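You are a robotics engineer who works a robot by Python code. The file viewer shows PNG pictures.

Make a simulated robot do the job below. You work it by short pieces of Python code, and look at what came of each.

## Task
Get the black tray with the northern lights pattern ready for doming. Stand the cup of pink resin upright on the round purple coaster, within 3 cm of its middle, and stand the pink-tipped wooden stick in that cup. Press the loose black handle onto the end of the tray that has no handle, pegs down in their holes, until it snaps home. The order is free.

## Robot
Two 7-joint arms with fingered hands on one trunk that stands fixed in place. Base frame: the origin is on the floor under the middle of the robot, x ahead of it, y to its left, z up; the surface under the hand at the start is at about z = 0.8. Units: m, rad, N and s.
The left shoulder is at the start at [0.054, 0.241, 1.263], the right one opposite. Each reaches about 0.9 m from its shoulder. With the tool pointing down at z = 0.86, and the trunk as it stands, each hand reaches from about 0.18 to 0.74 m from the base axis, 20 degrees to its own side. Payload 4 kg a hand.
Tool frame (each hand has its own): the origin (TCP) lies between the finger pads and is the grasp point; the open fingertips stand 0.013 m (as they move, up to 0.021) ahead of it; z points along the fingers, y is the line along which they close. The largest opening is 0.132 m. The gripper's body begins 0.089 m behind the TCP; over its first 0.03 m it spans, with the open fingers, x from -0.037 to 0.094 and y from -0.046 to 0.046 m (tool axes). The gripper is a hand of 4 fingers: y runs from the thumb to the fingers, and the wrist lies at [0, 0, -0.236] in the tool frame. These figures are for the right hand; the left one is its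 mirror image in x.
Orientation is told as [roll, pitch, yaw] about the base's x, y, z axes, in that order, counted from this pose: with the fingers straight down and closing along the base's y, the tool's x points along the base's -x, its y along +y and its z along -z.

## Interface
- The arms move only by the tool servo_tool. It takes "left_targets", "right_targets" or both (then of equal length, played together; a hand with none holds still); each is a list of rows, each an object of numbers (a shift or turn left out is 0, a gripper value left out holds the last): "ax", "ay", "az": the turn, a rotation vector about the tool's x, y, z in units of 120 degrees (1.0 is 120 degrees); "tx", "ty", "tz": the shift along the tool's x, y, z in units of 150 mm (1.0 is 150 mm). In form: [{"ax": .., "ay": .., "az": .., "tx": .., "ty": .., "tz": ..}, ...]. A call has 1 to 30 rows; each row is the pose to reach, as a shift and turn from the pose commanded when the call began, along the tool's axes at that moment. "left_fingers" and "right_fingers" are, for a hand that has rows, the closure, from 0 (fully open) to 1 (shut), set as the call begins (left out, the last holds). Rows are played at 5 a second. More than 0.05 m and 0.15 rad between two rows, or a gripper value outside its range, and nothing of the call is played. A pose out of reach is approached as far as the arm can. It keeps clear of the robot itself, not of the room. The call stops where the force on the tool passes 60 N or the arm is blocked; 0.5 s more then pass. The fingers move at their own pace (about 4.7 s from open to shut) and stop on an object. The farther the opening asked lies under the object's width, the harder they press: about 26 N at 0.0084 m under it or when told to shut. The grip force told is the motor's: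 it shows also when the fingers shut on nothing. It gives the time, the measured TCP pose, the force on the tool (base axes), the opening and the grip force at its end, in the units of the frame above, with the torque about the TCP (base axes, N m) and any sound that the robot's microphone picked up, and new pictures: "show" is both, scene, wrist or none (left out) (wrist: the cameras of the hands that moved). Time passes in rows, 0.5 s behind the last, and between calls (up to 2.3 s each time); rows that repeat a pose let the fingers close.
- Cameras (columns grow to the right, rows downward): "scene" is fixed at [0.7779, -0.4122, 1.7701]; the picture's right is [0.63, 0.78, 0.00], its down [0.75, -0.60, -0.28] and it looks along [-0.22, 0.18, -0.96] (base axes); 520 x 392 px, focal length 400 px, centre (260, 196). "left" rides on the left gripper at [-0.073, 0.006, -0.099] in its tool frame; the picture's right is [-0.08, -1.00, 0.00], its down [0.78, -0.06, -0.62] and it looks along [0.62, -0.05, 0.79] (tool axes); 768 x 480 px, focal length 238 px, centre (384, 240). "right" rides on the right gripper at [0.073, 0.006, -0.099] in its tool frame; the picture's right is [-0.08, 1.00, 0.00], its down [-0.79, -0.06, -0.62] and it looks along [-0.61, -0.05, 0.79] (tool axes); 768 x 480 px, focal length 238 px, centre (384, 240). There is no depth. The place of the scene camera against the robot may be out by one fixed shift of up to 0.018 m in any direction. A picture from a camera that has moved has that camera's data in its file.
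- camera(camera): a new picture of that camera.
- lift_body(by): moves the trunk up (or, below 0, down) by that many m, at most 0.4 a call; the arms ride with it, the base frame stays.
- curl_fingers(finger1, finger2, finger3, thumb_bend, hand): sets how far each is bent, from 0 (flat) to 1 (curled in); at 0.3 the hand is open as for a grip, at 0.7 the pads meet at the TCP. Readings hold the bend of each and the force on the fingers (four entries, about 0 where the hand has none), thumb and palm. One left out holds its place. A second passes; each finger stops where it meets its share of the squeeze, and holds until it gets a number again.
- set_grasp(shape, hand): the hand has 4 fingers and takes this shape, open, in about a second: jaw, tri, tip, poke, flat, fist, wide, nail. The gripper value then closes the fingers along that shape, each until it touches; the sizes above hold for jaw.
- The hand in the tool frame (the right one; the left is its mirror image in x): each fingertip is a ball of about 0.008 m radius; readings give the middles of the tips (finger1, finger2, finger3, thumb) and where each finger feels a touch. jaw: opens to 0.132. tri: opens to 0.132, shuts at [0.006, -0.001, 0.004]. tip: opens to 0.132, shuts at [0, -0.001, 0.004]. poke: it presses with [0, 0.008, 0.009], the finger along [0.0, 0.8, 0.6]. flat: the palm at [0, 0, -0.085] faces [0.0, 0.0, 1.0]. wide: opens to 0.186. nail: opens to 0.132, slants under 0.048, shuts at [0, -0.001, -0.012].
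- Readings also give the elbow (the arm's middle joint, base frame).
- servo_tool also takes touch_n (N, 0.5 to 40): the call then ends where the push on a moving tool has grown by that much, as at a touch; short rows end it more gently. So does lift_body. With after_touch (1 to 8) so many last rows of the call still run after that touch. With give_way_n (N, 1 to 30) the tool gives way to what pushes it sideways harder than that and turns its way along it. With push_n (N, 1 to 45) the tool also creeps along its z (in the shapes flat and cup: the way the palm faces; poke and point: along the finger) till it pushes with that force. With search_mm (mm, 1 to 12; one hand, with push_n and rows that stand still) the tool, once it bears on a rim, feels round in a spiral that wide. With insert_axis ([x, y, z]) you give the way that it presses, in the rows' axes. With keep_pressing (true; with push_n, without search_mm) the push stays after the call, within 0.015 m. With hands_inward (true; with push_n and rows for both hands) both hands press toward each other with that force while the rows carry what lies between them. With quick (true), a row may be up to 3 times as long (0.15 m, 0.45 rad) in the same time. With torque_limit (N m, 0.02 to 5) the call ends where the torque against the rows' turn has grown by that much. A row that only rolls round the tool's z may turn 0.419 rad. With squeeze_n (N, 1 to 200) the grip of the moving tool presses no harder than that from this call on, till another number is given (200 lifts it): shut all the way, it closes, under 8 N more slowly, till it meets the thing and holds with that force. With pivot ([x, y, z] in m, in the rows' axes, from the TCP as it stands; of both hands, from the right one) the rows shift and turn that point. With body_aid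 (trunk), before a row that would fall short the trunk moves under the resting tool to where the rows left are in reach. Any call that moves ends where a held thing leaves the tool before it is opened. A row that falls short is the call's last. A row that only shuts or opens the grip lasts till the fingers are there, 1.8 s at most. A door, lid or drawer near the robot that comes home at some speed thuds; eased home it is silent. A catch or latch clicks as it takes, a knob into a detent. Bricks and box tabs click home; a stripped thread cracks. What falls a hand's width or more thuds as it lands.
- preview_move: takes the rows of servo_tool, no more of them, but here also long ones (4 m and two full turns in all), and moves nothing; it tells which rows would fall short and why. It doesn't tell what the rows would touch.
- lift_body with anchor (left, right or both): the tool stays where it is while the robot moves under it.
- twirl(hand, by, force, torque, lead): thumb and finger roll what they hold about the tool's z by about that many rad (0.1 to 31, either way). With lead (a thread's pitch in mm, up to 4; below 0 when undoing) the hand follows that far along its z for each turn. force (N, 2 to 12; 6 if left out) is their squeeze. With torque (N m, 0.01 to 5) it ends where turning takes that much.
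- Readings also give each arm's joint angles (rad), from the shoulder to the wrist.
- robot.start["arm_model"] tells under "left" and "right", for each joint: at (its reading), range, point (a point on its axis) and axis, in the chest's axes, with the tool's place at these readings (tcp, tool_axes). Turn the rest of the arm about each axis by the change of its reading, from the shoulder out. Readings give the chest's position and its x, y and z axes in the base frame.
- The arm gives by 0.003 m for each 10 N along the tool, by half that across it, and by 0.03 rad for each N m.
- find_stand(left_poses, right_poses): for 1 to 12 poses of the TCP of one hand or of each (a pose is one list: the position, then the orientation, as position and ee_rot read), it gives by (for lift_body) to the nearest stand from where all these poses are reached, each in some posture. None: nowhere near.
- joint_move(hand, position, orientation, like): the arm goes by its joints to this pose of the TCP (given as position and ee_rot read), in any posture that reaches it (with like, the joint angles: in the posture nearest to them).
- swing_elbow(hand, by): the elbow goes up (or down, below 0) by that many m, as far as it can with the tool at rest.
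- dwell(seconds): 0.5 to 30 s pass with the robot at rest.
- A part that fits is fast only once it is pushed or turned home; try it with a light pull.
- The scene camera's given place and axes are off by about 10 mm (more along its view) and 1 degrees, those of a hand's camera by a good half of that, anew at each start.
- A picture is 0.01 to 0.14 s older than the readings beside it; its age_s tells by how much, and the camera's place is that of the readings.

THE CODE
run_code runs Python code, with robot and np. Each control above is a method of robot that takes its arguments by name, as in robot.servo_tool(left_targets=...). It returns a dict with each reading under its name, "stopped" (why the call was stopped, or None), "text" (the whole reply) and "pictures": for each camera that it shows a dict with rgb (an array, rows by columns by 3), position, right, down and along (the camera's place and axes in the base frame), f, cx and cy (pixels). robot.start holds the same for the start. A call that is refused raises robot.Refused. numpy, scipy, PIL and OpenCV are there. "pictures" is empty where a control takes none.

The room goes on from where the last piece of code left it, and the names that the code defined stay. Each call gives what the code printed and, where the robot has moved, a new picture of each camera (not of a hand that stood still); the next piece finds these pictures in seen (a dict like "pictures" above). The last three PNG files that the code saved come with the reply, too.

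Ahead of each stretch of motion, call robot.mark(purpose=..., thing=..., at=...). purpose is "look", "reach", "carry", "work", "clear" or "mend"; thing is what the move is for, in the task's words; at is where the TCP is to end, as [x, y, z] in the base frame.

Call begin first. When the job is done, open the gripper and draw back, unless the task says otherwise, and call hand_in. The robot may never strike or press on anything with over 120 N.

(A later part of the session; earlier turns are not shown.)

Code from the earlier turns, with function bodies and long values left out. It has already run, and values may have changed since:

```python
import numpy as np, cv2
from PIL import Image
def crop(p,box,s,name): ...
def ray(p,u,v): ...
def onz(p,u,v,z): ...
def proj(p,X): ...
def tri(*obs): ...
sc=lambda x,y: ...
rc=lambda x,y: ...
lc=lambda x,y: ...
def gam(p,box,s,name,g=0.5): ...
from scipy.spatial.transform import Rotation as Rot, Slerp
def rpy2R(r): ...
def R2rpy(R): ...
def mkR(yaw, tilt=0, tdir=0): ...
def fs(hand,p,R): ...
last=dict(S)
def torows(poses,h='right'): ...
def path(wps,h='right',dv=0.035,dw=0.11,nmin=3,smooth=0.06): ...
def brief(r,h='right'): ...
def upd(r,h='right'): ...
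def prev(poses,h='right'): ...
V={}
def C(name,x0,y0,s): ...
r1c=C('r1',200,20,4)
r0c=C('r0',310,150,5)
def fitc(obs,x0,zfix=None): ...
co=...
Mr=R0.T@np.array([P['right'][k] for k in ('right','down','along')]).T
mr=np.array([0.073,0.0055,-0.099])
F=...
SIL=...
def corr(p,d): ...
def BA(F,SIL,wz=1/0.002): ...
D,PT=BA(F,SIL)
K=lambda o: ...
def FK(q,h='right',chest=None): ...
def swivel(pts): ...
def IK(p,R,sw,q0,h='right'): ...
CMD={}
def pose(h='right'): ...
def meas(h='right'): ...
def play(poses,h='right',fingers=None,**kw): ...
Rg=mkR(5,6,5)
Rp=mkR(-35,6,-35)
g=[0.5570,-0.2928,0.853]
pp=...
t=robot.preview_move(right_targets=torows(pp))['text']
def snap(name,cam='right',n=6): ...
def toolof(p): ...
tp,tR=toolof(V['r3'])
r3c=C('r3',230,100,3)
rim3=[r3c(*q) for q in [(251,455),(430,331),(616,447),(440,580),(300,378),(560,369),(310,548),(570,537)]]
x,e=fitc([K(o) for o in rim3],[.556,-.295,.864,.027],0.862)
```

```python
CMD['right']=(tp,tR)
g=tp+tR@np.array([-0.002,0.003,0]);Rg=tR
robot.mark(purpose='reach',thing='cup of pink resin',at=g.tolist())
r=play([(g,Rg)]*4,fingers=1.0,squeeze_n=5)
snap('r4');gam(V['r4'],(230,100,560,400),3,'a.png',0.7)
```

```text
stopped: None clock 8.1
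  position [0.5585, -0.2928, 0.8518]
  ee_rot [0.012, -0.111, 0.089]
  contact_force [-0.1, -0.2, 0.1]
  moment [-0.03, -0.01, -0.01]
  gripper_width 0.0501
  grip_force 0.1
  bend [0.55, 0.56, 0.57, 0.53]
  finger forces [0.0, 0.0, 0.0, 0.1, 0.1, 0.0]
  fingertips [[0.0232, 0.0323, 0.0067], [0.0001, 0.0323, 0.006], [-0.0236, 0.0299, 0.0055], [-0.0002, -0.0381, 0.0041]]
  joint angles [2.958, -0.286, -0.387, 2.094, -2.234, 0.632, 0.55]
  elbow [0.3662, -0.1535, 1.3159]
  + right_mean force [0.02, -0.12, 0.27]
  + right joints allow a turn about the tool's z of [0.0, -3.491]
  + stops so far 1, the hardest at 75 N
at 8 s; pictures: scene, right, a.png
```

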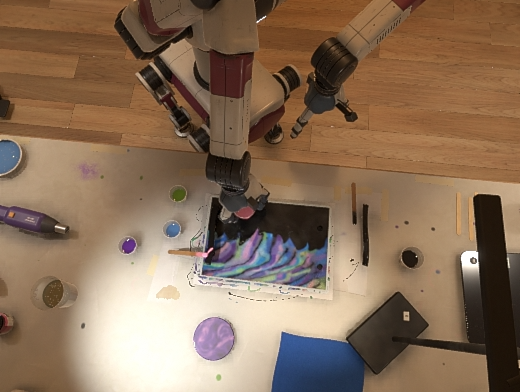

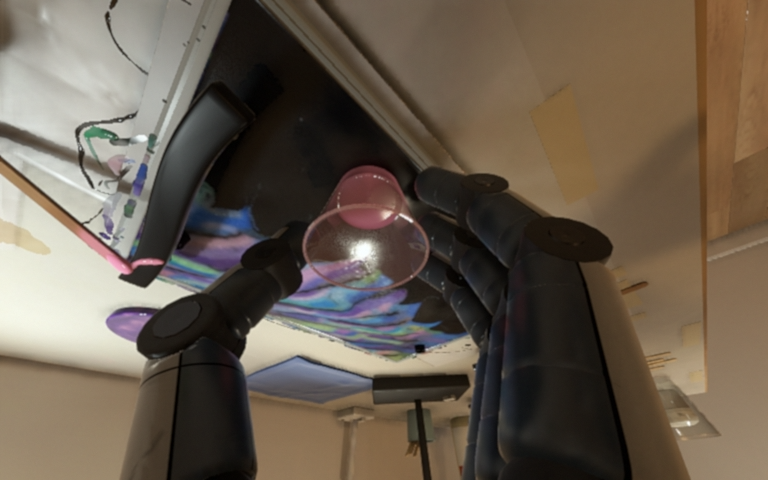

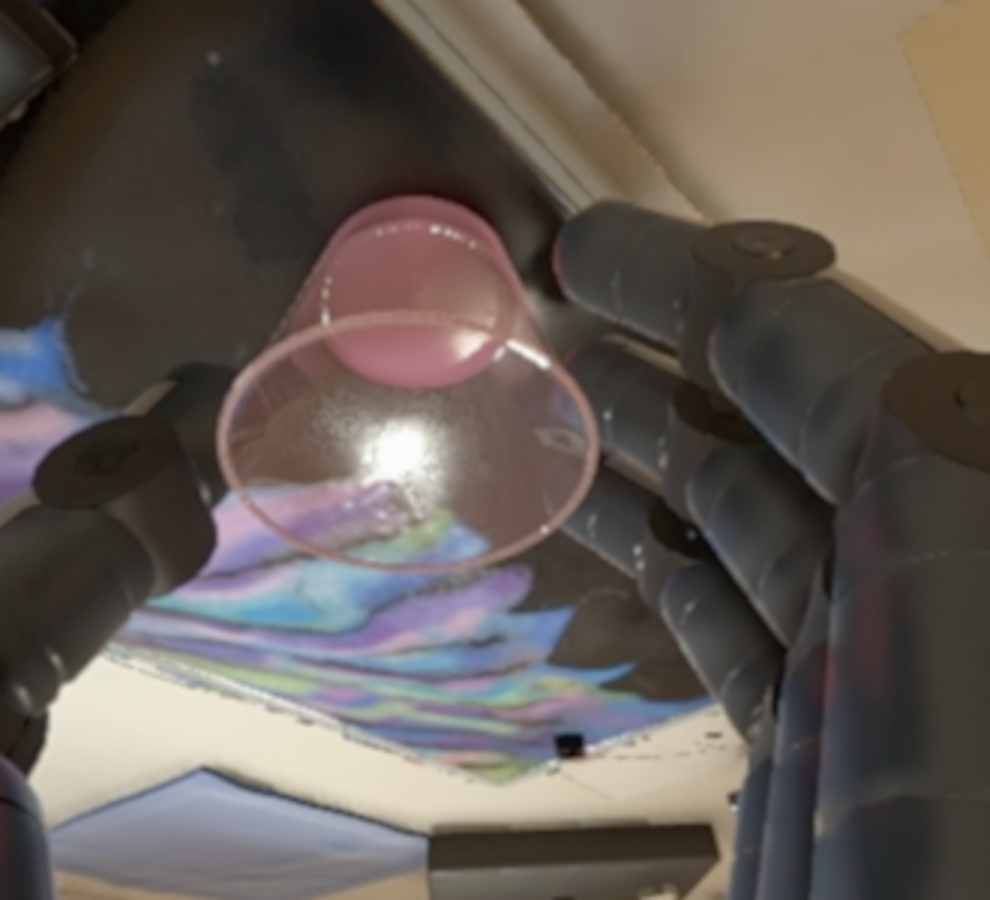

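```python
r=play([(g,Rg)]*2,fingers=1.0,squeeze_n=5)
snap('r4');gam(V['r4'],(230,100,560,400),3,'a.png',0.7)
```

```text
stopped: None clock 9.3
  position [0.5586, -0.2925, 0.8518]
  ee_rot [0.012, -0.111, 0.089]
  contact_force [-0.2, -0.3, -0.5]
  moment [-0.01, 0.01, 0.03]
  gripper_width 0.0349
  grip_force 3.6
  bend [0.64, 0.59, 0.65, 0.55]
  finger forces [1.1, 0.8, 0.9, 0.0, 2.8, 0.0]
  fingertips [[0.0234, 0.0171, 0.0058], [-0.0001, 0.028, 0.0043], [-0.0225, 0.0165, 0.0061], [0.0, -0.0342, 0.0037]]
  joint angles [2.958, -0.286, -0.386, 2.093, -2.234, 0.632, 0.552]
  elbow [0.3666, -0.153, 1.3172]
  + right_mean force [-0.01, -0.01, 0.18]
  + right_touch [[0.0175, 0.0137, 0.0051], [-0.0003, 0.0204, 0.0041], [-0.0166, 0.0117, 0.004], [-0.0005, -0.0272, 0.0034]]
  + right joints allow a turn about the tool's z of [0.0, -3.491]
  + stops so far 1, the hardest at 75 N
at 9 s; pictures: scene, right, a.png
```

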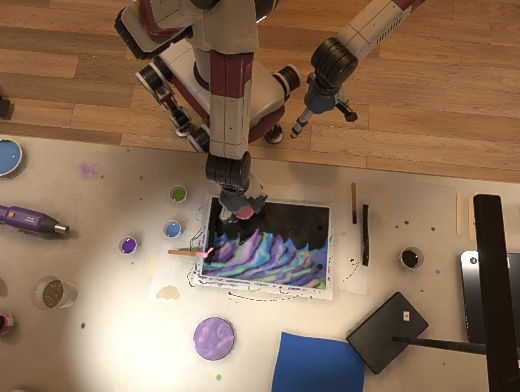

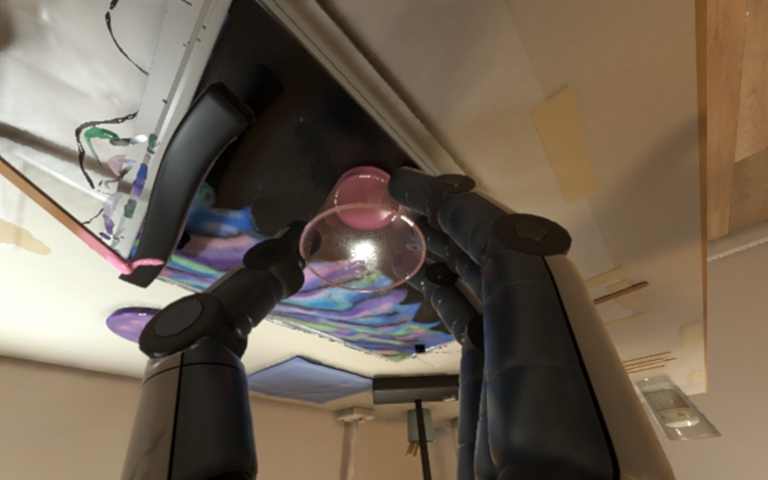

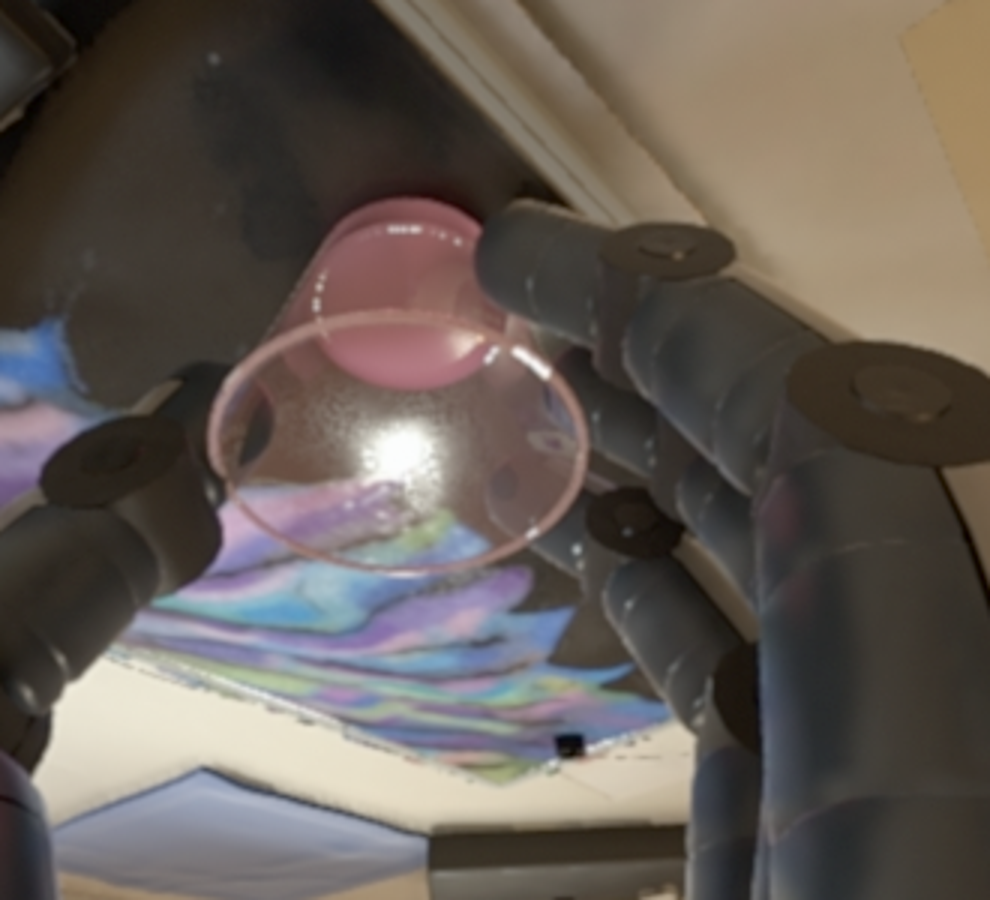

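```python
Rz=lambda d:Rot.from_euler('z',d,degrees=True).as_matrix()
tp,tR=toolof(V['r4']);CMD['right']=(tp,tR);Rg=tR;print(tp)
Rp=Rz(-55)@Rg
cupT=np.array([0,-0.0035,0.004])
e=np.array([0.747,-0.538,0])-Rp@cupT;e[2]=0.858
pp=path([(tp+[0.012,-0.005,0.014],Rg),([0.66,-0.385,0.888],Rz(-22)@Rg),(e+[-0.008,0.01,0.016],Rz(-52)@Rg),(e,Rp)],dv=0.022)
t=robot.preview_move(right_targets=torows(pp+[(e-[0,0,0.016],Rp)]))['text'];print(len(pp),t)
if t.startswith('every'):
    robot.mark(purpose='carry',thing='cup of pink resin',at=[e[0],e[1],0.845])
    r=play(pp)
    snap('r5');snap('s5','scene');gam(V['r5'],(200,80,560,400),3,'a.png',0.8)
```

```text
[ 0.55870608 -0.29172476  0.85306614]
17 right hand would fall short: row 1, 2 (row 1: the arm would meet the robot's body; short by 0.005 m and 0.0 rad; another posture of the arm reaches the last pose; with body_aid the robot looks for a place from which the rows are in reach)
right fingertips at the last pose, as now bent (base frame): [[0.748, -0.507, 0.833], [0.77, -0.518, 0.837], [0.777, -0.543, 0.838], [0.724, -0.558, 0.837]]
at 9 s; pictures: scene
```

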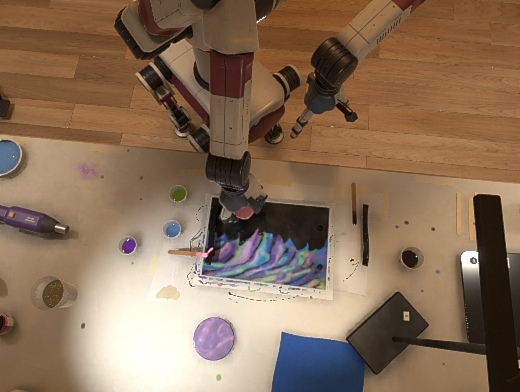

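```python
ok=None
for d in ([0.016,-0.004,0.014],[0.02,-0.004,0.014],[0.022,-0.004,0.012],[0.028,-0.004,0.012],[0.03,-0.008,0.010]):
    pp=path([(tp+d,Rg),([0.66,-0.38,0.888],Rz(-22)@Rg),(e+[-0.008,0.01,0.016],Rz(-52)@Rg),(e,Rp)],dv=0.022)
    t=robot.preview_move(right_targets=torows(pp+[(e-[0,0,0.016],Rp)]))['text'];print(d,len(pp),t[:130])
    if t.startswith('every'): ok=pp;break
if ok:
    robot.mark(purpose='carry',thing='cup of pink resin',at=[float(e[0]),float(e[1]),0.845])
    r=play(ok)
    snap('r5');snap('s5','scene');gam(V['r5'],(200,80,560,400),3,'a.png',0.8)
```

```text
[0.016, -0.004, 0.014] 18 right hand would fall short: row 1 (row 1: the arm would meet the robot's body; short by 0.005 m and 0.0 rad; another posture of t
[0.02, -0.004, 0.014] 18 every row is in reach
right fingertips at the last pose, as now bent (base frame): [[0.748, -0.507, 0.833], [0.77, -0.518, 0.837],
stopped: None clock 13.3
  position [0.7479, -0.5379, 0.8594]
  ee_rot [0.011, -0.115, -0.872]
  contact_force [-0.1, -0.4, 0.3]
  moment [0.02, 0.0, 0.02]
  gripper_width 0.0355
  grip_force 5.0
  bend [0.64, 0.59, 0.65, 0.56]
  finger forces [1.5, 1.6, 1.3, 0.0, 4.2, 0.0]
  fingertips [[0.0231, 0.0167, 0.0055], [-0.0001, 0.028, 0.0043], [-0.0232, 0.0161, 0.005], [0.0002, -0.0331, 0.0035]]
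  joint angles [2.293, 0.182, -0.888, 0.731, -2.337, 1.239, 1.724]
  elbow [0.4789, -0.3259, 1.1388]
  + right_touch [[0.0188, 0.0144, 0.0041], [-0.0006, 0.0198, 0.0045], [-0.0165, 0.0128, 0.0038], [-0.0008, -0.0257, 0.002]]
  + right joints allow a turn about the tool's z of [1.222, -4.887]
  + stops so far 1, the hardest at 75 N
at 13 s; pictures: scene, right, a.png
```

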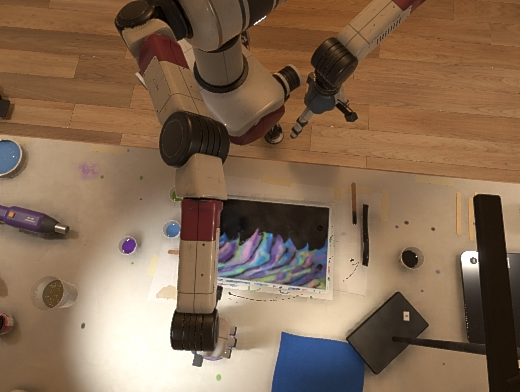

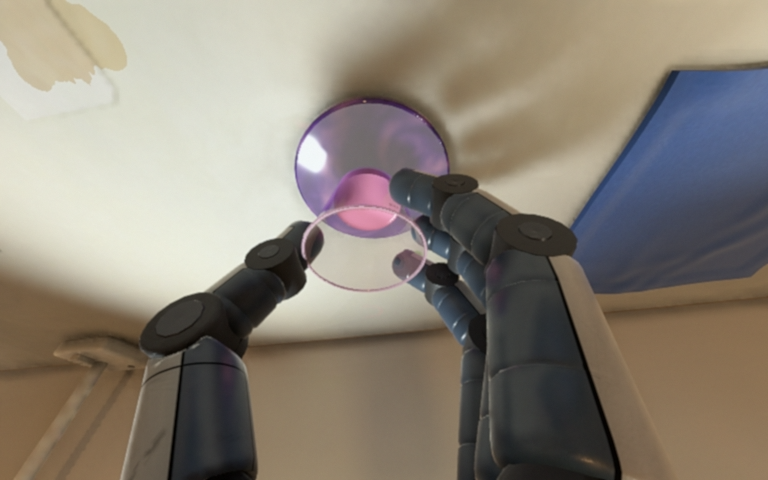

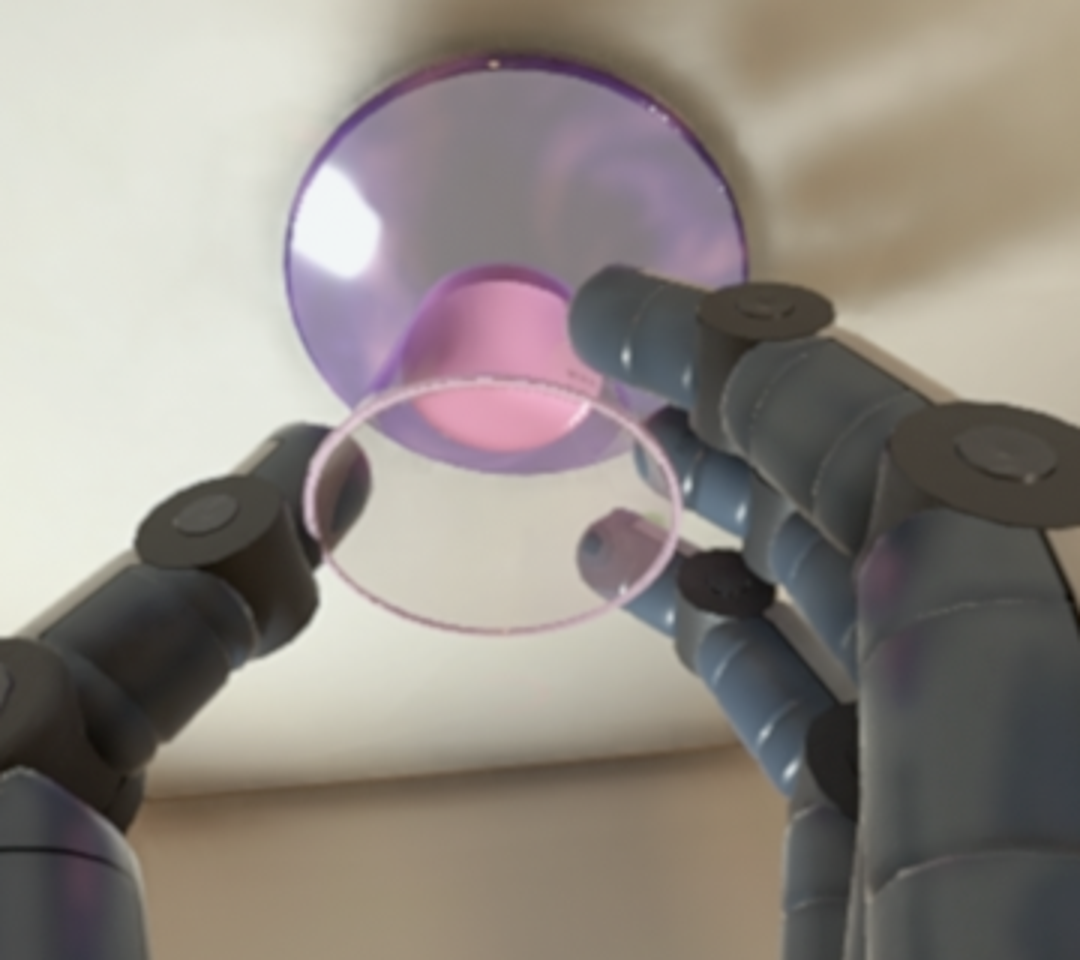

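```python
r5c=C('r5',200,80,3)
co5=[r5c(*q) for q in [(287,262),(500,67),(746,260),(525,473),(345,405),(345,128),(680,135),(620,456),(420,455)]]
x,er=fitc([K(o) for o in co5],[.75,-.54,.807,.05],0.807);print(x,er)
print(fitc([K(o) for o in co5+co],[.75,-.54,.807,.05]))
tp,tR=toolof(V['r5']);print(tp,tp+tR@cupT, last['chest position'])
dxy=x[:2]-(tp+tR@cupT)[:2];print(dxy)
assert np.linalg.norm(dxy)<0.008
CMD['right']=(tp,tR)
pp=[(tp+np.r_[dxy*min(1,i/3),-0.002*i],tR) for i in range(1,11)]
r=play(pp,touch_n=1.5)
snap('r6');gam(V['r6'],(200,80,560,400),3,'a.png',0.8)
```

```text
[ 0.7499 -0.5367  0.8069  0.0467] [-0.0001 -0.0002  0.0004 -0.0008  0.0002  0.0003 -0.0005  0.0005  0.0001]
(array([ 0.7488, -0.5381,  0.8062,  0.0472]), array([-0.0018, -0.0004,  0.0019, -0.0009, -0.0014, -0.0009,  0.0005,
        0.0012, -0.001 ,  0.0006,  0.0002, -0.0006, -0.0005,  0.0005,
        0.0001,  0.0003,  0.0023, -0.0011, -0.0018,  0.001 ,  0.0016]))
[ 0.74899416 -0.53579473  0.85763777] [ 0.74665165 -0.53837463  0.85362445] [0.1377, -0.0003, 1.0696]
[0.00324835 0.00167463]
stopped: stopped in row 8 (right hand): the force on the tool changed by as much as was asked; the commanded pose now lies on the row's line, as far along as the tool got clock 15.5
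  position [0.7516, -0.534, 0.8453]
  ee_rot [0.013, -0.116, -0.871]
  contact_force [-0.4, 0.0, 0.4]
  moment [0.02, 0.03, 0.0]
  gripper_width 0.0355
  grip_force 4.7
  bend [0.64, 0.59, 0.65, 0.56]
  finger forces [1.8, 1.6, 1.5, 0.0, 4.4, 0.1]
  fingertips [[0.0231, 0.0167, 0.0055], [-0.0001, 0.028, 0.0043], [-0.0232, 0.0161, 0.005], [0.0002, -0.0331, 0.0035]]
  joint angles [2.264, 0.183, -0.885, 0.716, -2.325, 1.225, 1.731]
  elbow [0.4835, -0.3283, 1.1317]
  + right_touch [[0.0181, 0.014, 0.0052], [0.0002, 0.02, 0.0039], [-0.0171, 0.0129, 0.0034], [-0.0015, -0.0265, 0.0016]]
  + right joints allow a turn about the tool's z of [1.222, -4.887]
  + stops so far 1, the hardest at 75 N
  + stopped in row 8 (right hand) the force on the tool changed by as much as was asked; the commanded pose now lies on the row's line, as far along as the tool got
at 15 s; pictures: scene, right, a.png
```

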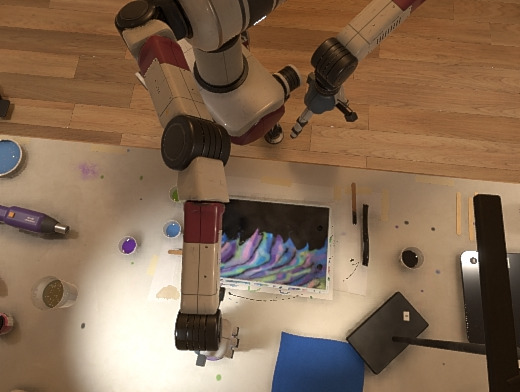

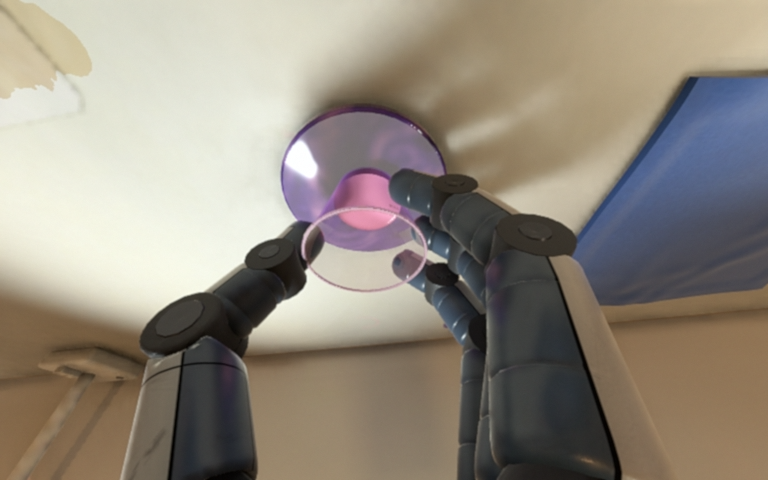

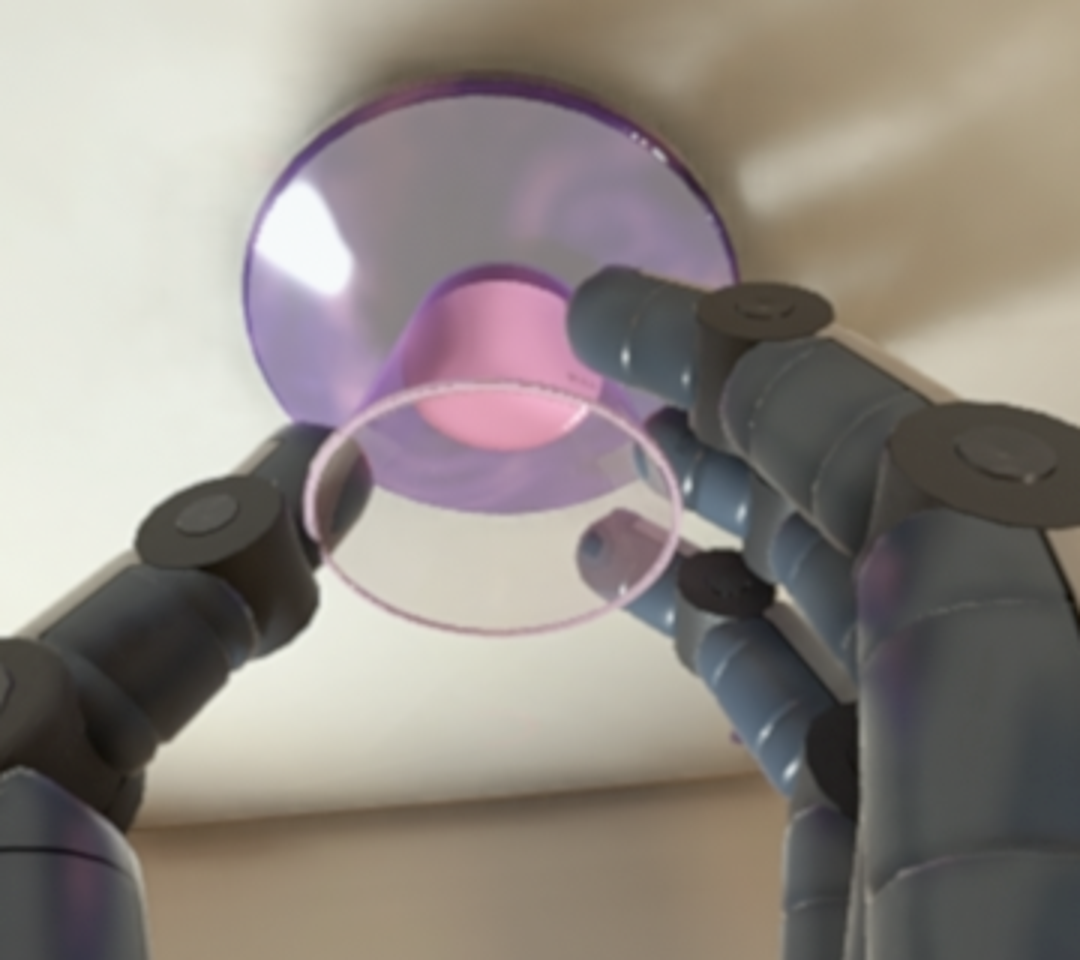

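```python
tp,tR=toolof(V['r6']);CMD['right']=(tp,tR);CUP=tp+tR@cupT;print(CUP)
un=lambda v:np.array(v,float)/np.linalg.norm(v)
def stick_grasp(a,b,s=0.045,al=12,off=6):
    d=un(b-a);az=np.degrees(np.arctan2(d[1],d[0]));w=un(np.cross([0,0,1],d));n=np.cross(d,w)
    R=Rot.from_rotvec(-n*np.radians(off)).as_matrix()@mkR(az-180,al,az)
    gp=a+s*d;return gp-R@np.array([0,-0.002,0.0045]),R,d
gs,Rs,sd=stick_grasp(PT['sl'],PT['st']);print(gs,R2rpy(Rs),Rs.T@sd)
pre=gs-0.04*Rs[:,2]
mid=Slerp([0,1],Rot.from_matrix([tR,Rs]))
w1=[(tp+[-0.006,0.003,0.045],tR),([0.63,-0.505,0.905],mid(0.7).as_matrix()),(pre+[0.004,-0.002,0.015],Rs),(pre,Rs)]
pp=path(w1);prev(pp)
for az in (-45,-60,-75,-90,-105):
    Rr=mkR(az,66,az);rp=np.array([CUP[0]+0.024*np.cos(np.radians(az)),CUP[1]+0.024*np.sin(np.radians(az)),0.868])
    m2=Slerp([0,1],Rot.from_matrix([Rs,Rr]))
    w=w1+[(gs,Rs),(pre,Rs)]+[(pre+(rp+[0,0,.06]-pre)*f,m2(f).as_matrix()) for f in np.linspace(.1,1,10)]+[(rp,Rr)]
    print(az,np.degrees(Rot.from_matrix(Rs.T@Rr).magnitude()));prev(w)
k=corr(V['r6'],D['r'])
def intool(p,u,v,x):
    k=corr(p,D['r']);tp,tR=toolof(p);o,d=ray(k,u,v);o=tR.T@(o-tp);d=tR.T@d;return o+d*(x-o[0])/d[0]
print(intool(V['r6'],268,251,.011),intool(V['r6'],180,317,.0125))
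```

```text
[ 0.75033429 -0.53628297  0.84072234]
[ 0.54399686 -0.4784681   0.82218157] [-0.0402308   0.20736401 -2.51526515] [ 0.97905198 -0.10452846 -0.17473127]
19 rows: every row is in reach
right fingertips at the last pose, as now bent (base frame): [[0.567, -0.485, 0.861], [0.555, -0.506, 0.856], [0.53, -0.51, 0.852], [0.519, -0.458, 0.86]]
-45 120.33251446839287
17 rows: every row is in reach
right fingertips at the last pose, as now bent (base frame): [[0.776, -0.538, 0.845], [0.79, -0.538, 0.866], [0.788, -0.552, 0.887], [0.747, -0.579, 0.866]]
-60 110.32479446473705
17 rows: every row is in reach
right fingertips at the last pose, as now bent (base frame): [[0.774, -0.544, 0.845], [0.788, -0.548, 0.866], [0.783, -0.561, 0.887], [0.735, -0.577, 0.866]]
-75 101.12360835773977
17 rows: every row is in reach
right fingertips at the last pose, as now bent (base frame): [[0.772, -0.551, 0.845], [0.784, -0.557, 0.866], [0.775, -0.569, 0.887], [0.725, -0.572, 0.866]]
-90 92.99765279074758
17 rows: every row is in reach
right fingertips at the last pose, as now bent (base frame): [[0.767, -0.556, 0.845], [0.777, -0.565, 0.866], [0.766, -0.574, 0.887], [0.717, -0.564, 0.866]]
-105 86.27495856144104
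17 rows: right hand would fall short: row 17 (row 17: joint 3, 7 at its end (1 is at the shoulder); short by 0.03 m and 0.0 rad; another posture of the arm reaches the last pose; with body_aid the robot looks for a place from which the rows are in reach)
right fingertips at the last pose, as now bent (base frame): [[0.762, -0.559, 0.845], [0.769, -0.571, 0.866], [0.756, -0.577, 0.887], [0.711, -0.555, 0.867]]
[ 0.011      -0.03946232 -0.01662222] [ 0.0125     -0.05380651 -0.04696652]
at 15 s; pictures: scene
```

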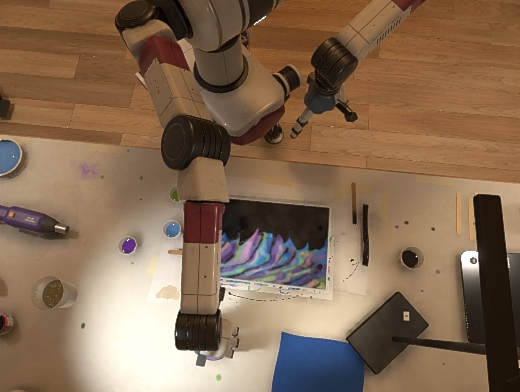

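```python
robot.mark(purpose='clear',thing='cup of pink resin',at=(tp+[-0.006,0.003,0.045]).tolist())
r=upd(robot.set_grasp(shape='tip',hand='right'))
snap('r7');crop(V['r7'],(0,0,768,480),1,'b.png')
assert r['right_gripper_width']>0.07 and max(r['right_finger forces'])<0.5
gs,Rs,sd=stick_grasp(PT['sl'],PT['st'],s=0.044,al=16,off=4);pre=gs-0.04*Rs[:,2]
mid=Slerp([0,1],Rot.from_matrix([tR,Rs]))
w1=[(tp+[-0.004,0.002,0.045],tR),([0.63,-0.505,0.905],mid(0.7).as_matrix()),(pre+[0.004,-0.002,0.018],Rs),(pre,Rs)]
pp=path(w1);t=robot.preview_move(right_targets=torows(pp))['text'];print(t)
if t.startswith('every'):
    robot.mark(purpose='reach',thing='pink-tipped wooden stick',at=gs.tolist())
    r=play(pp,fingers=0.79)
    snap('r8');snap('s8','scene');gam(V['r8'],(200,0,560,340),3,'a.png',0.8)
```

```text
stopped: None clock 16.4
  position [0.7517, -0.5339, 0.8452]
  ee_rot [0.013, -0.116, -0.871]
  contact_force [0.0, 0.0, -0.1]
  moment [0.0, 0.0, -0.02]
  gripper_width 0.1241
  grip_force 0.0
  bend [0.11, 0.31, 0.07, 0.33]
  finger forces [0.1, 0.1, 0.1, 0.0, 0.0, 0.1]
  fingertips [[0.023, 0.0933, -0.0044], [-0.0001, 0.073, 0.0053], [-0.0239, 0.0966, -0.0088], [0.0003, -0.0716, 0.0045]]
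  joint angles [2.264, 0.183, -0.885, 0.717, -2.325, 1.223, 1.731]
  elbow [0.4835, -0.3283, 1.1317]
  + stops so far 1, the hardest at 75 N
every row is in reach
right fingertips at the last pose, as now bent (base frame): [[0.611, -0.551, 0.872], [0.582, -0.544, 0.854], [0.577, -0.581, 0.861], [0.49, -0.429, 0.859]]
stopped: None clock 20.7
  position [0.5342, -0.4867, 0.8631]
  ee_rot [-0.035, 0.28, -2.483]
  contact_force [-0.7, 0.5, 0.3]
  moment [0.0, 0.0, -0.02]
  gripper_width 0.0288
  grip_force 0.0
  bend [0.02, 0.62, 0.03, 0.61]
  finger forces [0.1, 0.1, 0.0, 0.0, 0.1, 0.0]
  fingertips [[0.0228, 0.1017, -0.0119], [0.0001, 0.0223, 0.0052], [-0.023, 0.101, -0.0095], [0.0004, -0.0236, 0.003]]
  joint angles [2.632, 0.002, -1.014, 1.855, -1.93, 1.152, 2.457]
  elbow [0.4362, -0.2697, 1.2557]
  + right joints allow a turn about the tool's z of [0.524, -5.76]
  + stops so far 1, the hardest at 75 N
at 21 s; pictures: scene, right, b.png, a.png
```

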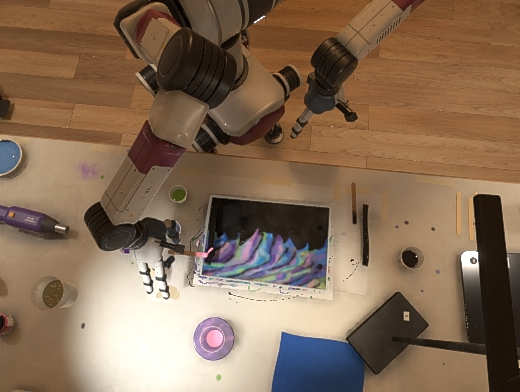

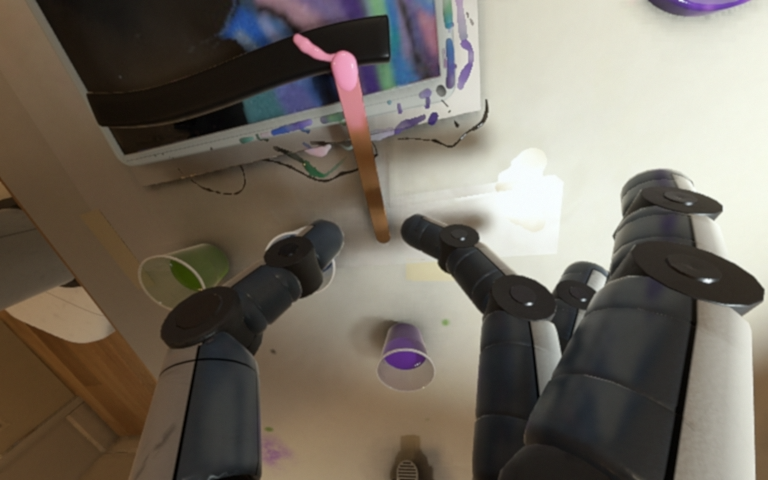

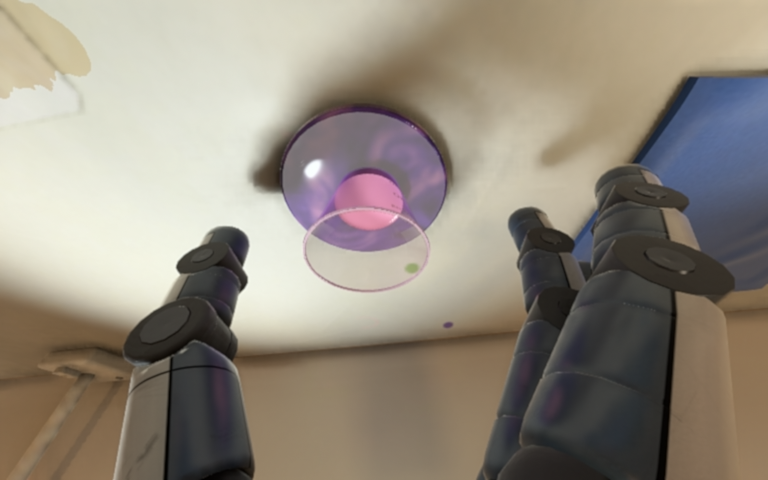

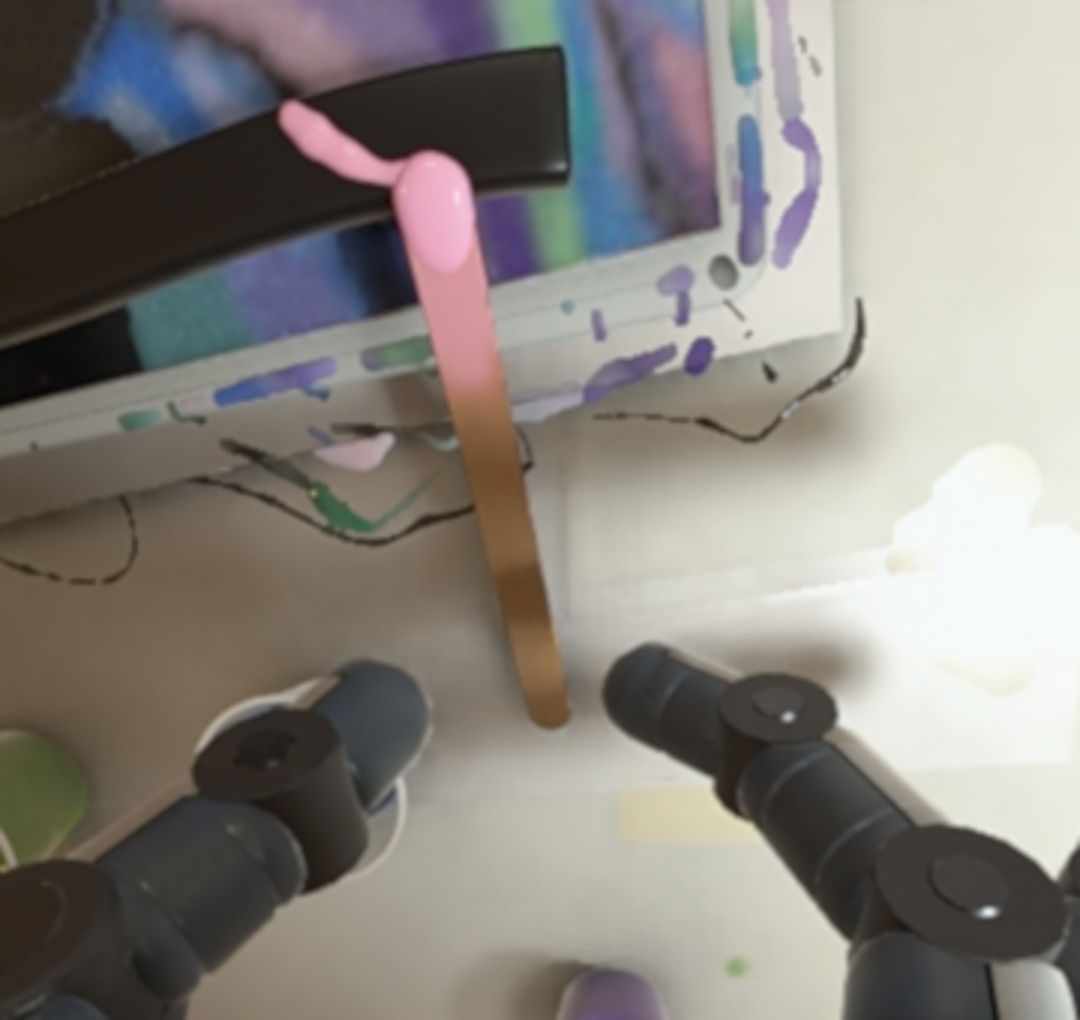

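```python
snap('r8');r8c=C('r8',200,0,3);r8f=C('r8',0,0,1)
tp,tR=toolof(V['r8']);print(tp,R2rpy(tR),CMD['right'][0],R2rpy(CMD['right'][1]))
F['c1'].append(r8c(720,229));F['sl'].append(r8c(552,728));F['st'].append(r8c(430,151));F['he1'].append(r8c(565,110));F['c0'].append(r8f(124,153.5))
F['gdot'].append((V['r7'],412,268.5))
F['pdot']=[r1c(186,785),(V['r7'],448.5,325),r0c(62,944)]
F['prim']=[r8f(405.5,370),(V['s0'],128,245),(V['r0'],290.5,201)]
F['grim'].append(r8f(172,281))
SIL+=[(np.array([0,0.0223,0.0052]),r8c(*q)[1:]) for q in [(602,695),(615,662),(650,643),(615,725)]]+[(np.array([0,-0.0238,0.0036]),r8c(*q)[1:]) for q in [(365,659),(410,673),(432,715),(420,752)]]
D,PT=BA(F,SIL)
k=corr(V['r8'],D['r'])
a,b=PT['sl'],PT['st']
im=np.array(Image.fromarray(V['r8']['rgb']).crop((200,0,560,340)).resize((1080,1020),Image.BICUBIC))
for s in np.linspace(0,1,12):
    u=(proj(k,a+(b-a)*s)-[200,0])*3;cv2.circle(im,(int(u[0]),int(u[1])),3,(0,255,0),-1)
Image.fromarray(im).save('a.png')
print(np.linalg.norm(b-a),onz(*K(r8c(552,728)),a[2]),onz(*K(r8c(430,151)),b[2]))
```

```text
[ 0.53502673 -0.48590585  0.86114972] [-0.03579602  0.27725632 -2.48236502] [ 0.53509011 -0.48680767  0.86020298] [-0.02732001  0.27830407 -2.48211242]
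rms 0.8123862422980107 sil [ 0.3 -0.5 -0.5 -0.1  0.3  0.3  0.1 -0.4 -0.4 -0.  -0.  -0.2 -0.5  1.
  0.1 -0.4  0.6 -0.1 -0.1  0.3 -0.3  0.2  0.7  0.4]
[[ 0.006  -0.0037  0.0114 -0.0023 -0.001   0.0058]
 [ 0.0011 -0.0007  0.0023  0.0112  0.0003 -0.0064]
 [ 0.0087  0.0021 -0.0281  0.0091 -0.015   0.0082]] [0.00795937 0.00963821]
c0 [ 0.475  -0.3331  0.814 ]
c1 [ 0.6152 -0.4712  0.813 ]
c2 [ 0.8314 -0.2641  0.8152]
c3 [ 0.6873 -0.1212  0.8131]
hole0 [ 0.7114 -0.1747  0.8152]
hole1 [ 0.7814 -0.2383  0.8183]
sl [ 0.514  -0.5036  0.8002]
st [ 0.5933 -0.4327  0.8438]
he1 [ 0.6078 -0.4442  0.839 ]
he0 [ 0.5043 -0.3399  0.835 ]
gdot [ 0.8245 -0.5815  0.7987]
cloth [ 0.8398 -0.4055  0.8018]
kdot [ 0.8196 -0.1638  0.8006]
d1 [ 0.8294 -0.0188  0.8009]
d2 [0.8374 0.008  0.7996]
d3 [0.8911 0.0475 0.8004]
bs0 [ 0.6739 -0.0232  0.8009]
bs1 [ 0.7584 -0.0971  0.7992]
drip [ 0.6928 -0.4468  0.7993]
mat [ 0.4528 -0.3387  0.8014]
grim [ 0.4194 -0.3973  0.835 ]
brim [ 0.4836 -0.4631  0.8352]
pdot [ 0.9325 -0.6418  0.7964]
prim [ 0.4463 -0.5699  0.8306]
0.11497354108601987 [ 0.51409729 -0.50307933  0.80019951] [ 0.59305425 -0.43275507  0.84384774]
at 21 s; pictures: a.png
```

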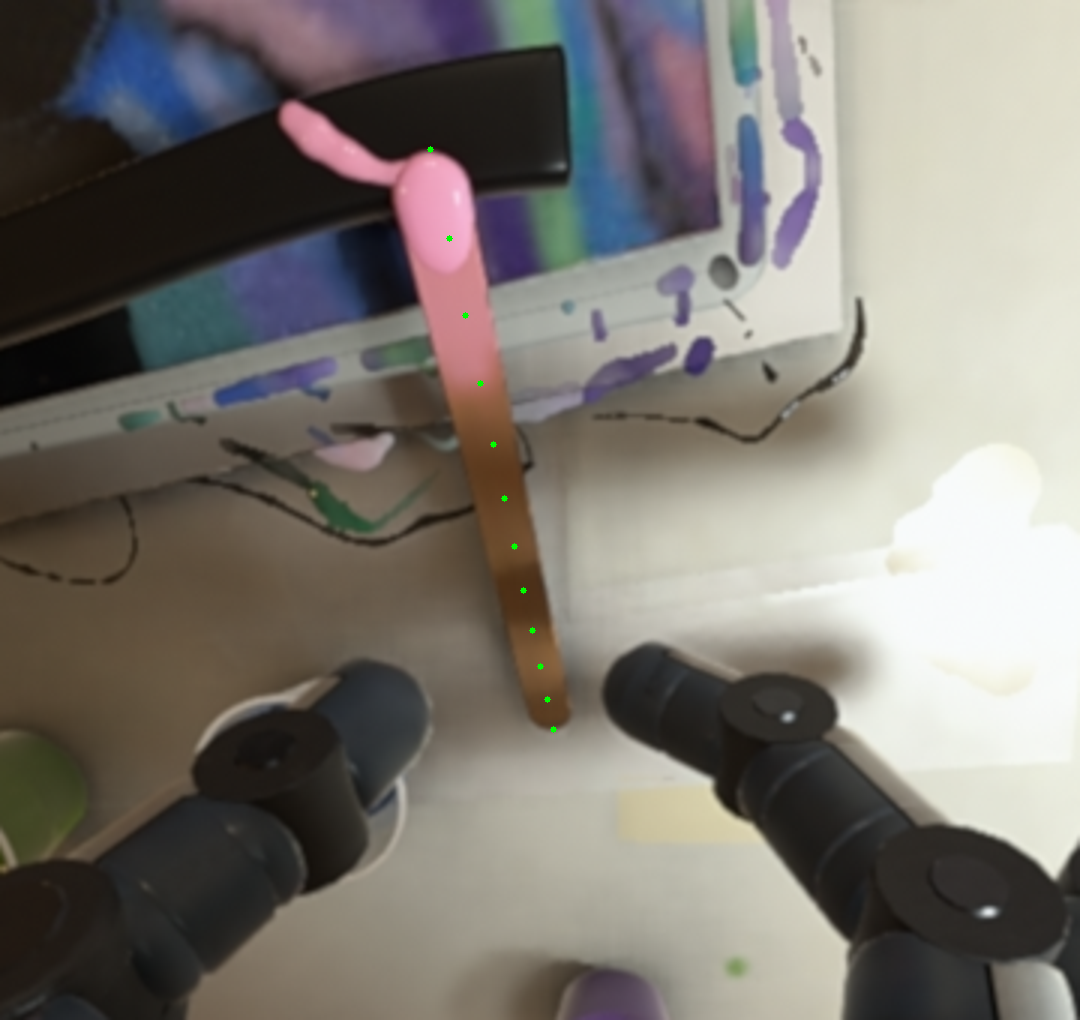

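```python
a=np.array([0.5140,-0.5031,0.801]);b=np.array([0.5930,-0.4326,0.8428])
gs,Rs,sd=stick_grasp(a,b,s=0.044,al=16,off=2)
Rs=Rs@Rot.from_euler('x',-2.5,degrees=True).as_matrix()
gp=a+0.044*sd;gs=gp-Rs@np.array([0,-0.0008,0.0044])
print(gs,'tips',gs+Rs@[0,0.013,.0052],gs+Rs@[0,-0.0146,.0036],gp)
j1=intool(V['r8'],200+267/3,753/3,.011);j2=intool(V['r8'],200,316,.0125);print(j1,j2)
ang=np.linspace(0,2*np.pi,90);rimb=PT['brim']+0.022*np.c_[np.cos(ang),np.sin(ang),0*ang];rt=(rimb-gs)@Rs
dd=np.hypot(np.maximum(0,np.abs(rt[:,0])-.011),np.maximum(0,np.hypot(rt[:,1]-j1[1],rt[:,2]-j1[2])-.0105));print('disc',dd.min())
seg=np.array([np.r_[0,j1[1:]]*(1-f)+np.r_[0,j2[1:]]*f for f in np.linspace(0,1,20)]);dl=np.linalg.norm(rt[:,None]-seg[None],axis=2).min()-.0105;print('link',dl)
assert min(dd.min(),dl)>0.003
CMD['right']=((tp+CMD['right'][0])/2,tR)
pp=path([(gs,Rs)],dv=0.014)
r=play(pp,fingers=0.83)
snap('r9');gam(V['r9'],(250,20,490,320),4,'a.png',0.7)
```

```text
[ 0.54402331 -0.47714055  0.82140786] tips [ 0.55343802 -0.48641835  0.8167899 ] [ 0.53563264 -0.46528189  0.81752344] [ 0.54453533 -0.47585012  0.81715667]
[ 0.011      -0.03039389 -0.0172688 ] [ 0.0125     -0.04725438 -0.04645575]
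disc 0.001573182522268918
link 0.004367466508000722
Traceback (most recent call last):
  File "code24", line 11, in <module>
    assert min(dd.min(),dl)>0.003
           ^^^^^^^^^^^^^^^^^^^^^^
AssertionError
at 21 s; pictures: none, as the robot has not moved
```

```python
SG=0.046
gs,Rs,sd=stick_grasp(a,b,s=SG,al=14,off=3)
Rs=Rs@Rot.from_euler('x',-2,degrees=True).as_matrix()
gp=a+SG*sd;gs=gp-Rs@np.array([0,-0.0008,0.0044])
rt=(rimb-gs)@Rs
dd=np.hypot(np.maximum(0,np.abs(rt[:,0])-.011),np.maximum(0,np.hypot(rt[:,1]-j1[1],rt[:,2]-j1[2])-.0105));dl=np.linalg.norm(rt[:,None]-seg[None],axis=2).min()-.0105;print(gs,dd.min(),dl)
assert min(dd.min(),dl)>0.003
CMD['right']=((tp+CMD['right'][0])/2,tR)
pp=path([(gs,Rs)],dv=0.014)
r=play(pp,fingers=0.83)
snap('r9');gam(V['r9'],(250,20,490,320),4,'a.png',0.7)
```

```text
[ 0.54555028 -0.4758497   0.82217215] 0.004855491469822691 0.00765008891660471
stopped: None clock 22.1
  position [0.5464, -0.4785, 0.822]
  ee_rot [0.016, 0.25, -2.465]
  contact_force [-0.8, -0.5, 0.1]
  moment [-0.01, -0.01, 0.0]
  gripper_width 0.0213
  grip_force 0.1
  bend [0.02, 0.63, 0.02, 0.64]
  finger forces [0.1, 0.1, 0.0, 0.0, 0.0, 0.0]
  fingertips [[0.0225, 0.1019, -0.0111], [-0.0004, 0.0184, 0.0048], [-0.0227, 0.1019, -0.0128], [-0.0001, -0.021, 0.0039]]
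  joint angles [2.592, -0.019, -0.941, 1.888, -1.838, 1.03, 2.414]
  elbow [0.4473, -0.2572, 1.2403]
  + right joints allow a turn about the tool's z of [0.524, -5.76]
  + stops so far 1, the hardest at 75 N
at 22 s; pictures: scene, right, a.png
```

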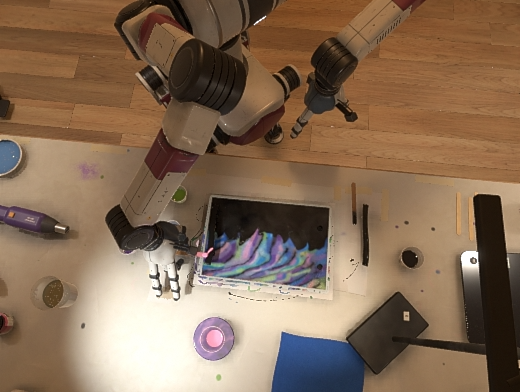

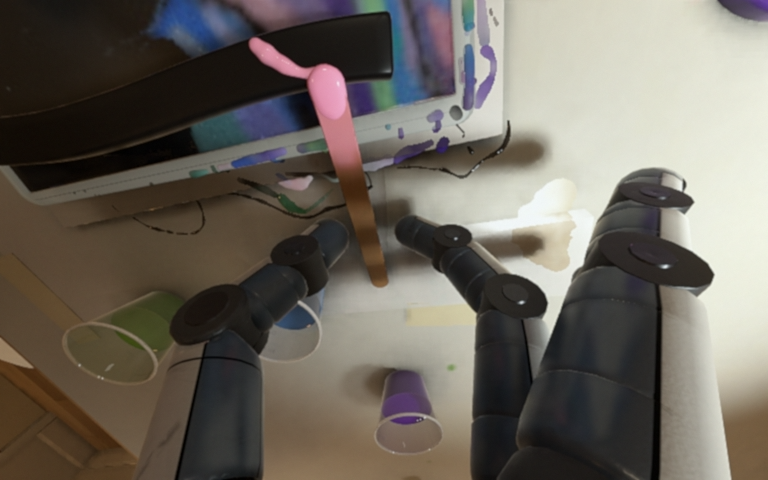

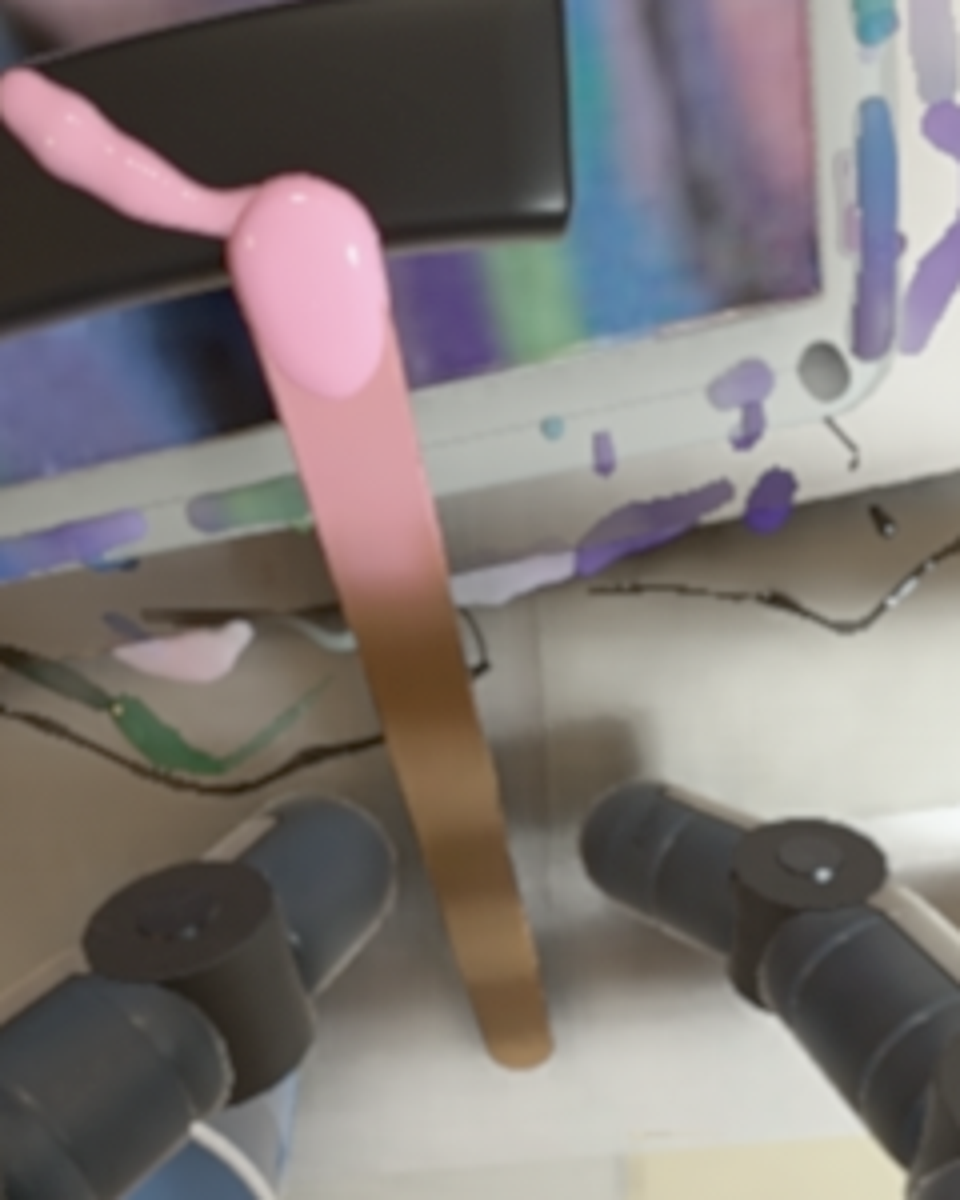

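```python
snap('r9');r9c=C('r9',250,20,4);tp,tR=toolof(V['r9']);print(tp,R2rpy(tR))
print(tri(K(r9c(522,1070)),K(r8c(552,728))),tri(K(r9c(297,174)),K(r8c(430,151))),tri(K(r9c(820,293)),K(r8c(720,229))))
print(tri(K(r9c(522,1070)),*[K(o) for o in F['sl']]),tri(K(r9c(297,174)),*[K(o) for o in F['st']]))
a9=onz(*K(r9c(522,1068)),0.801);b9=onz(*K(r9c(297,174)),0.843);print(a9,b9)
at,bt=tR.T@(a9-tp),tR.T@(b9-tp);f=-at[0]/(bt[0]-at[0]);print(at,bt,at+f*(bt-at),f*np.linalg.norm(bt-at))
```

```text
[ 0.5468406  -0.47651486  0.82315357] [ 0.01541873  0.24768841 -2.46995654]
(array([ 0.5147, -0.5026,  0.8022]), [0.0002, 0.0002]) (array([ 0.5948, -0.4283,  0.8304]), [0.0002, 0.0002]) (array([ 0.6163, -0.4717,  0.8119]), [0.0005, 0.0005])
(array([ 0.5143, -0.5038,  0.8006]), [0.001, 0.002, 0.0006, 0.0008, 0.0008]) (array([ 0.5935, -0.4326,  0.8438]), [0.0005, 0.0006, 0.0003, 0.0012, 0.0014, 0.0005])
[ 0.51421481 -0.50266133  0.801     ] [ 0.59385569 -0.43184892  0.843     ]
[-4.59650085e-02 -7.51894002e-06  1.12284747e-02] [ 0.067492   -0.00565558 -0.00349134] [ 0.         -0.00229573  0.00526501] 0.04640668905977612
at 22 s; pictures: none, as the robot has not moved
```

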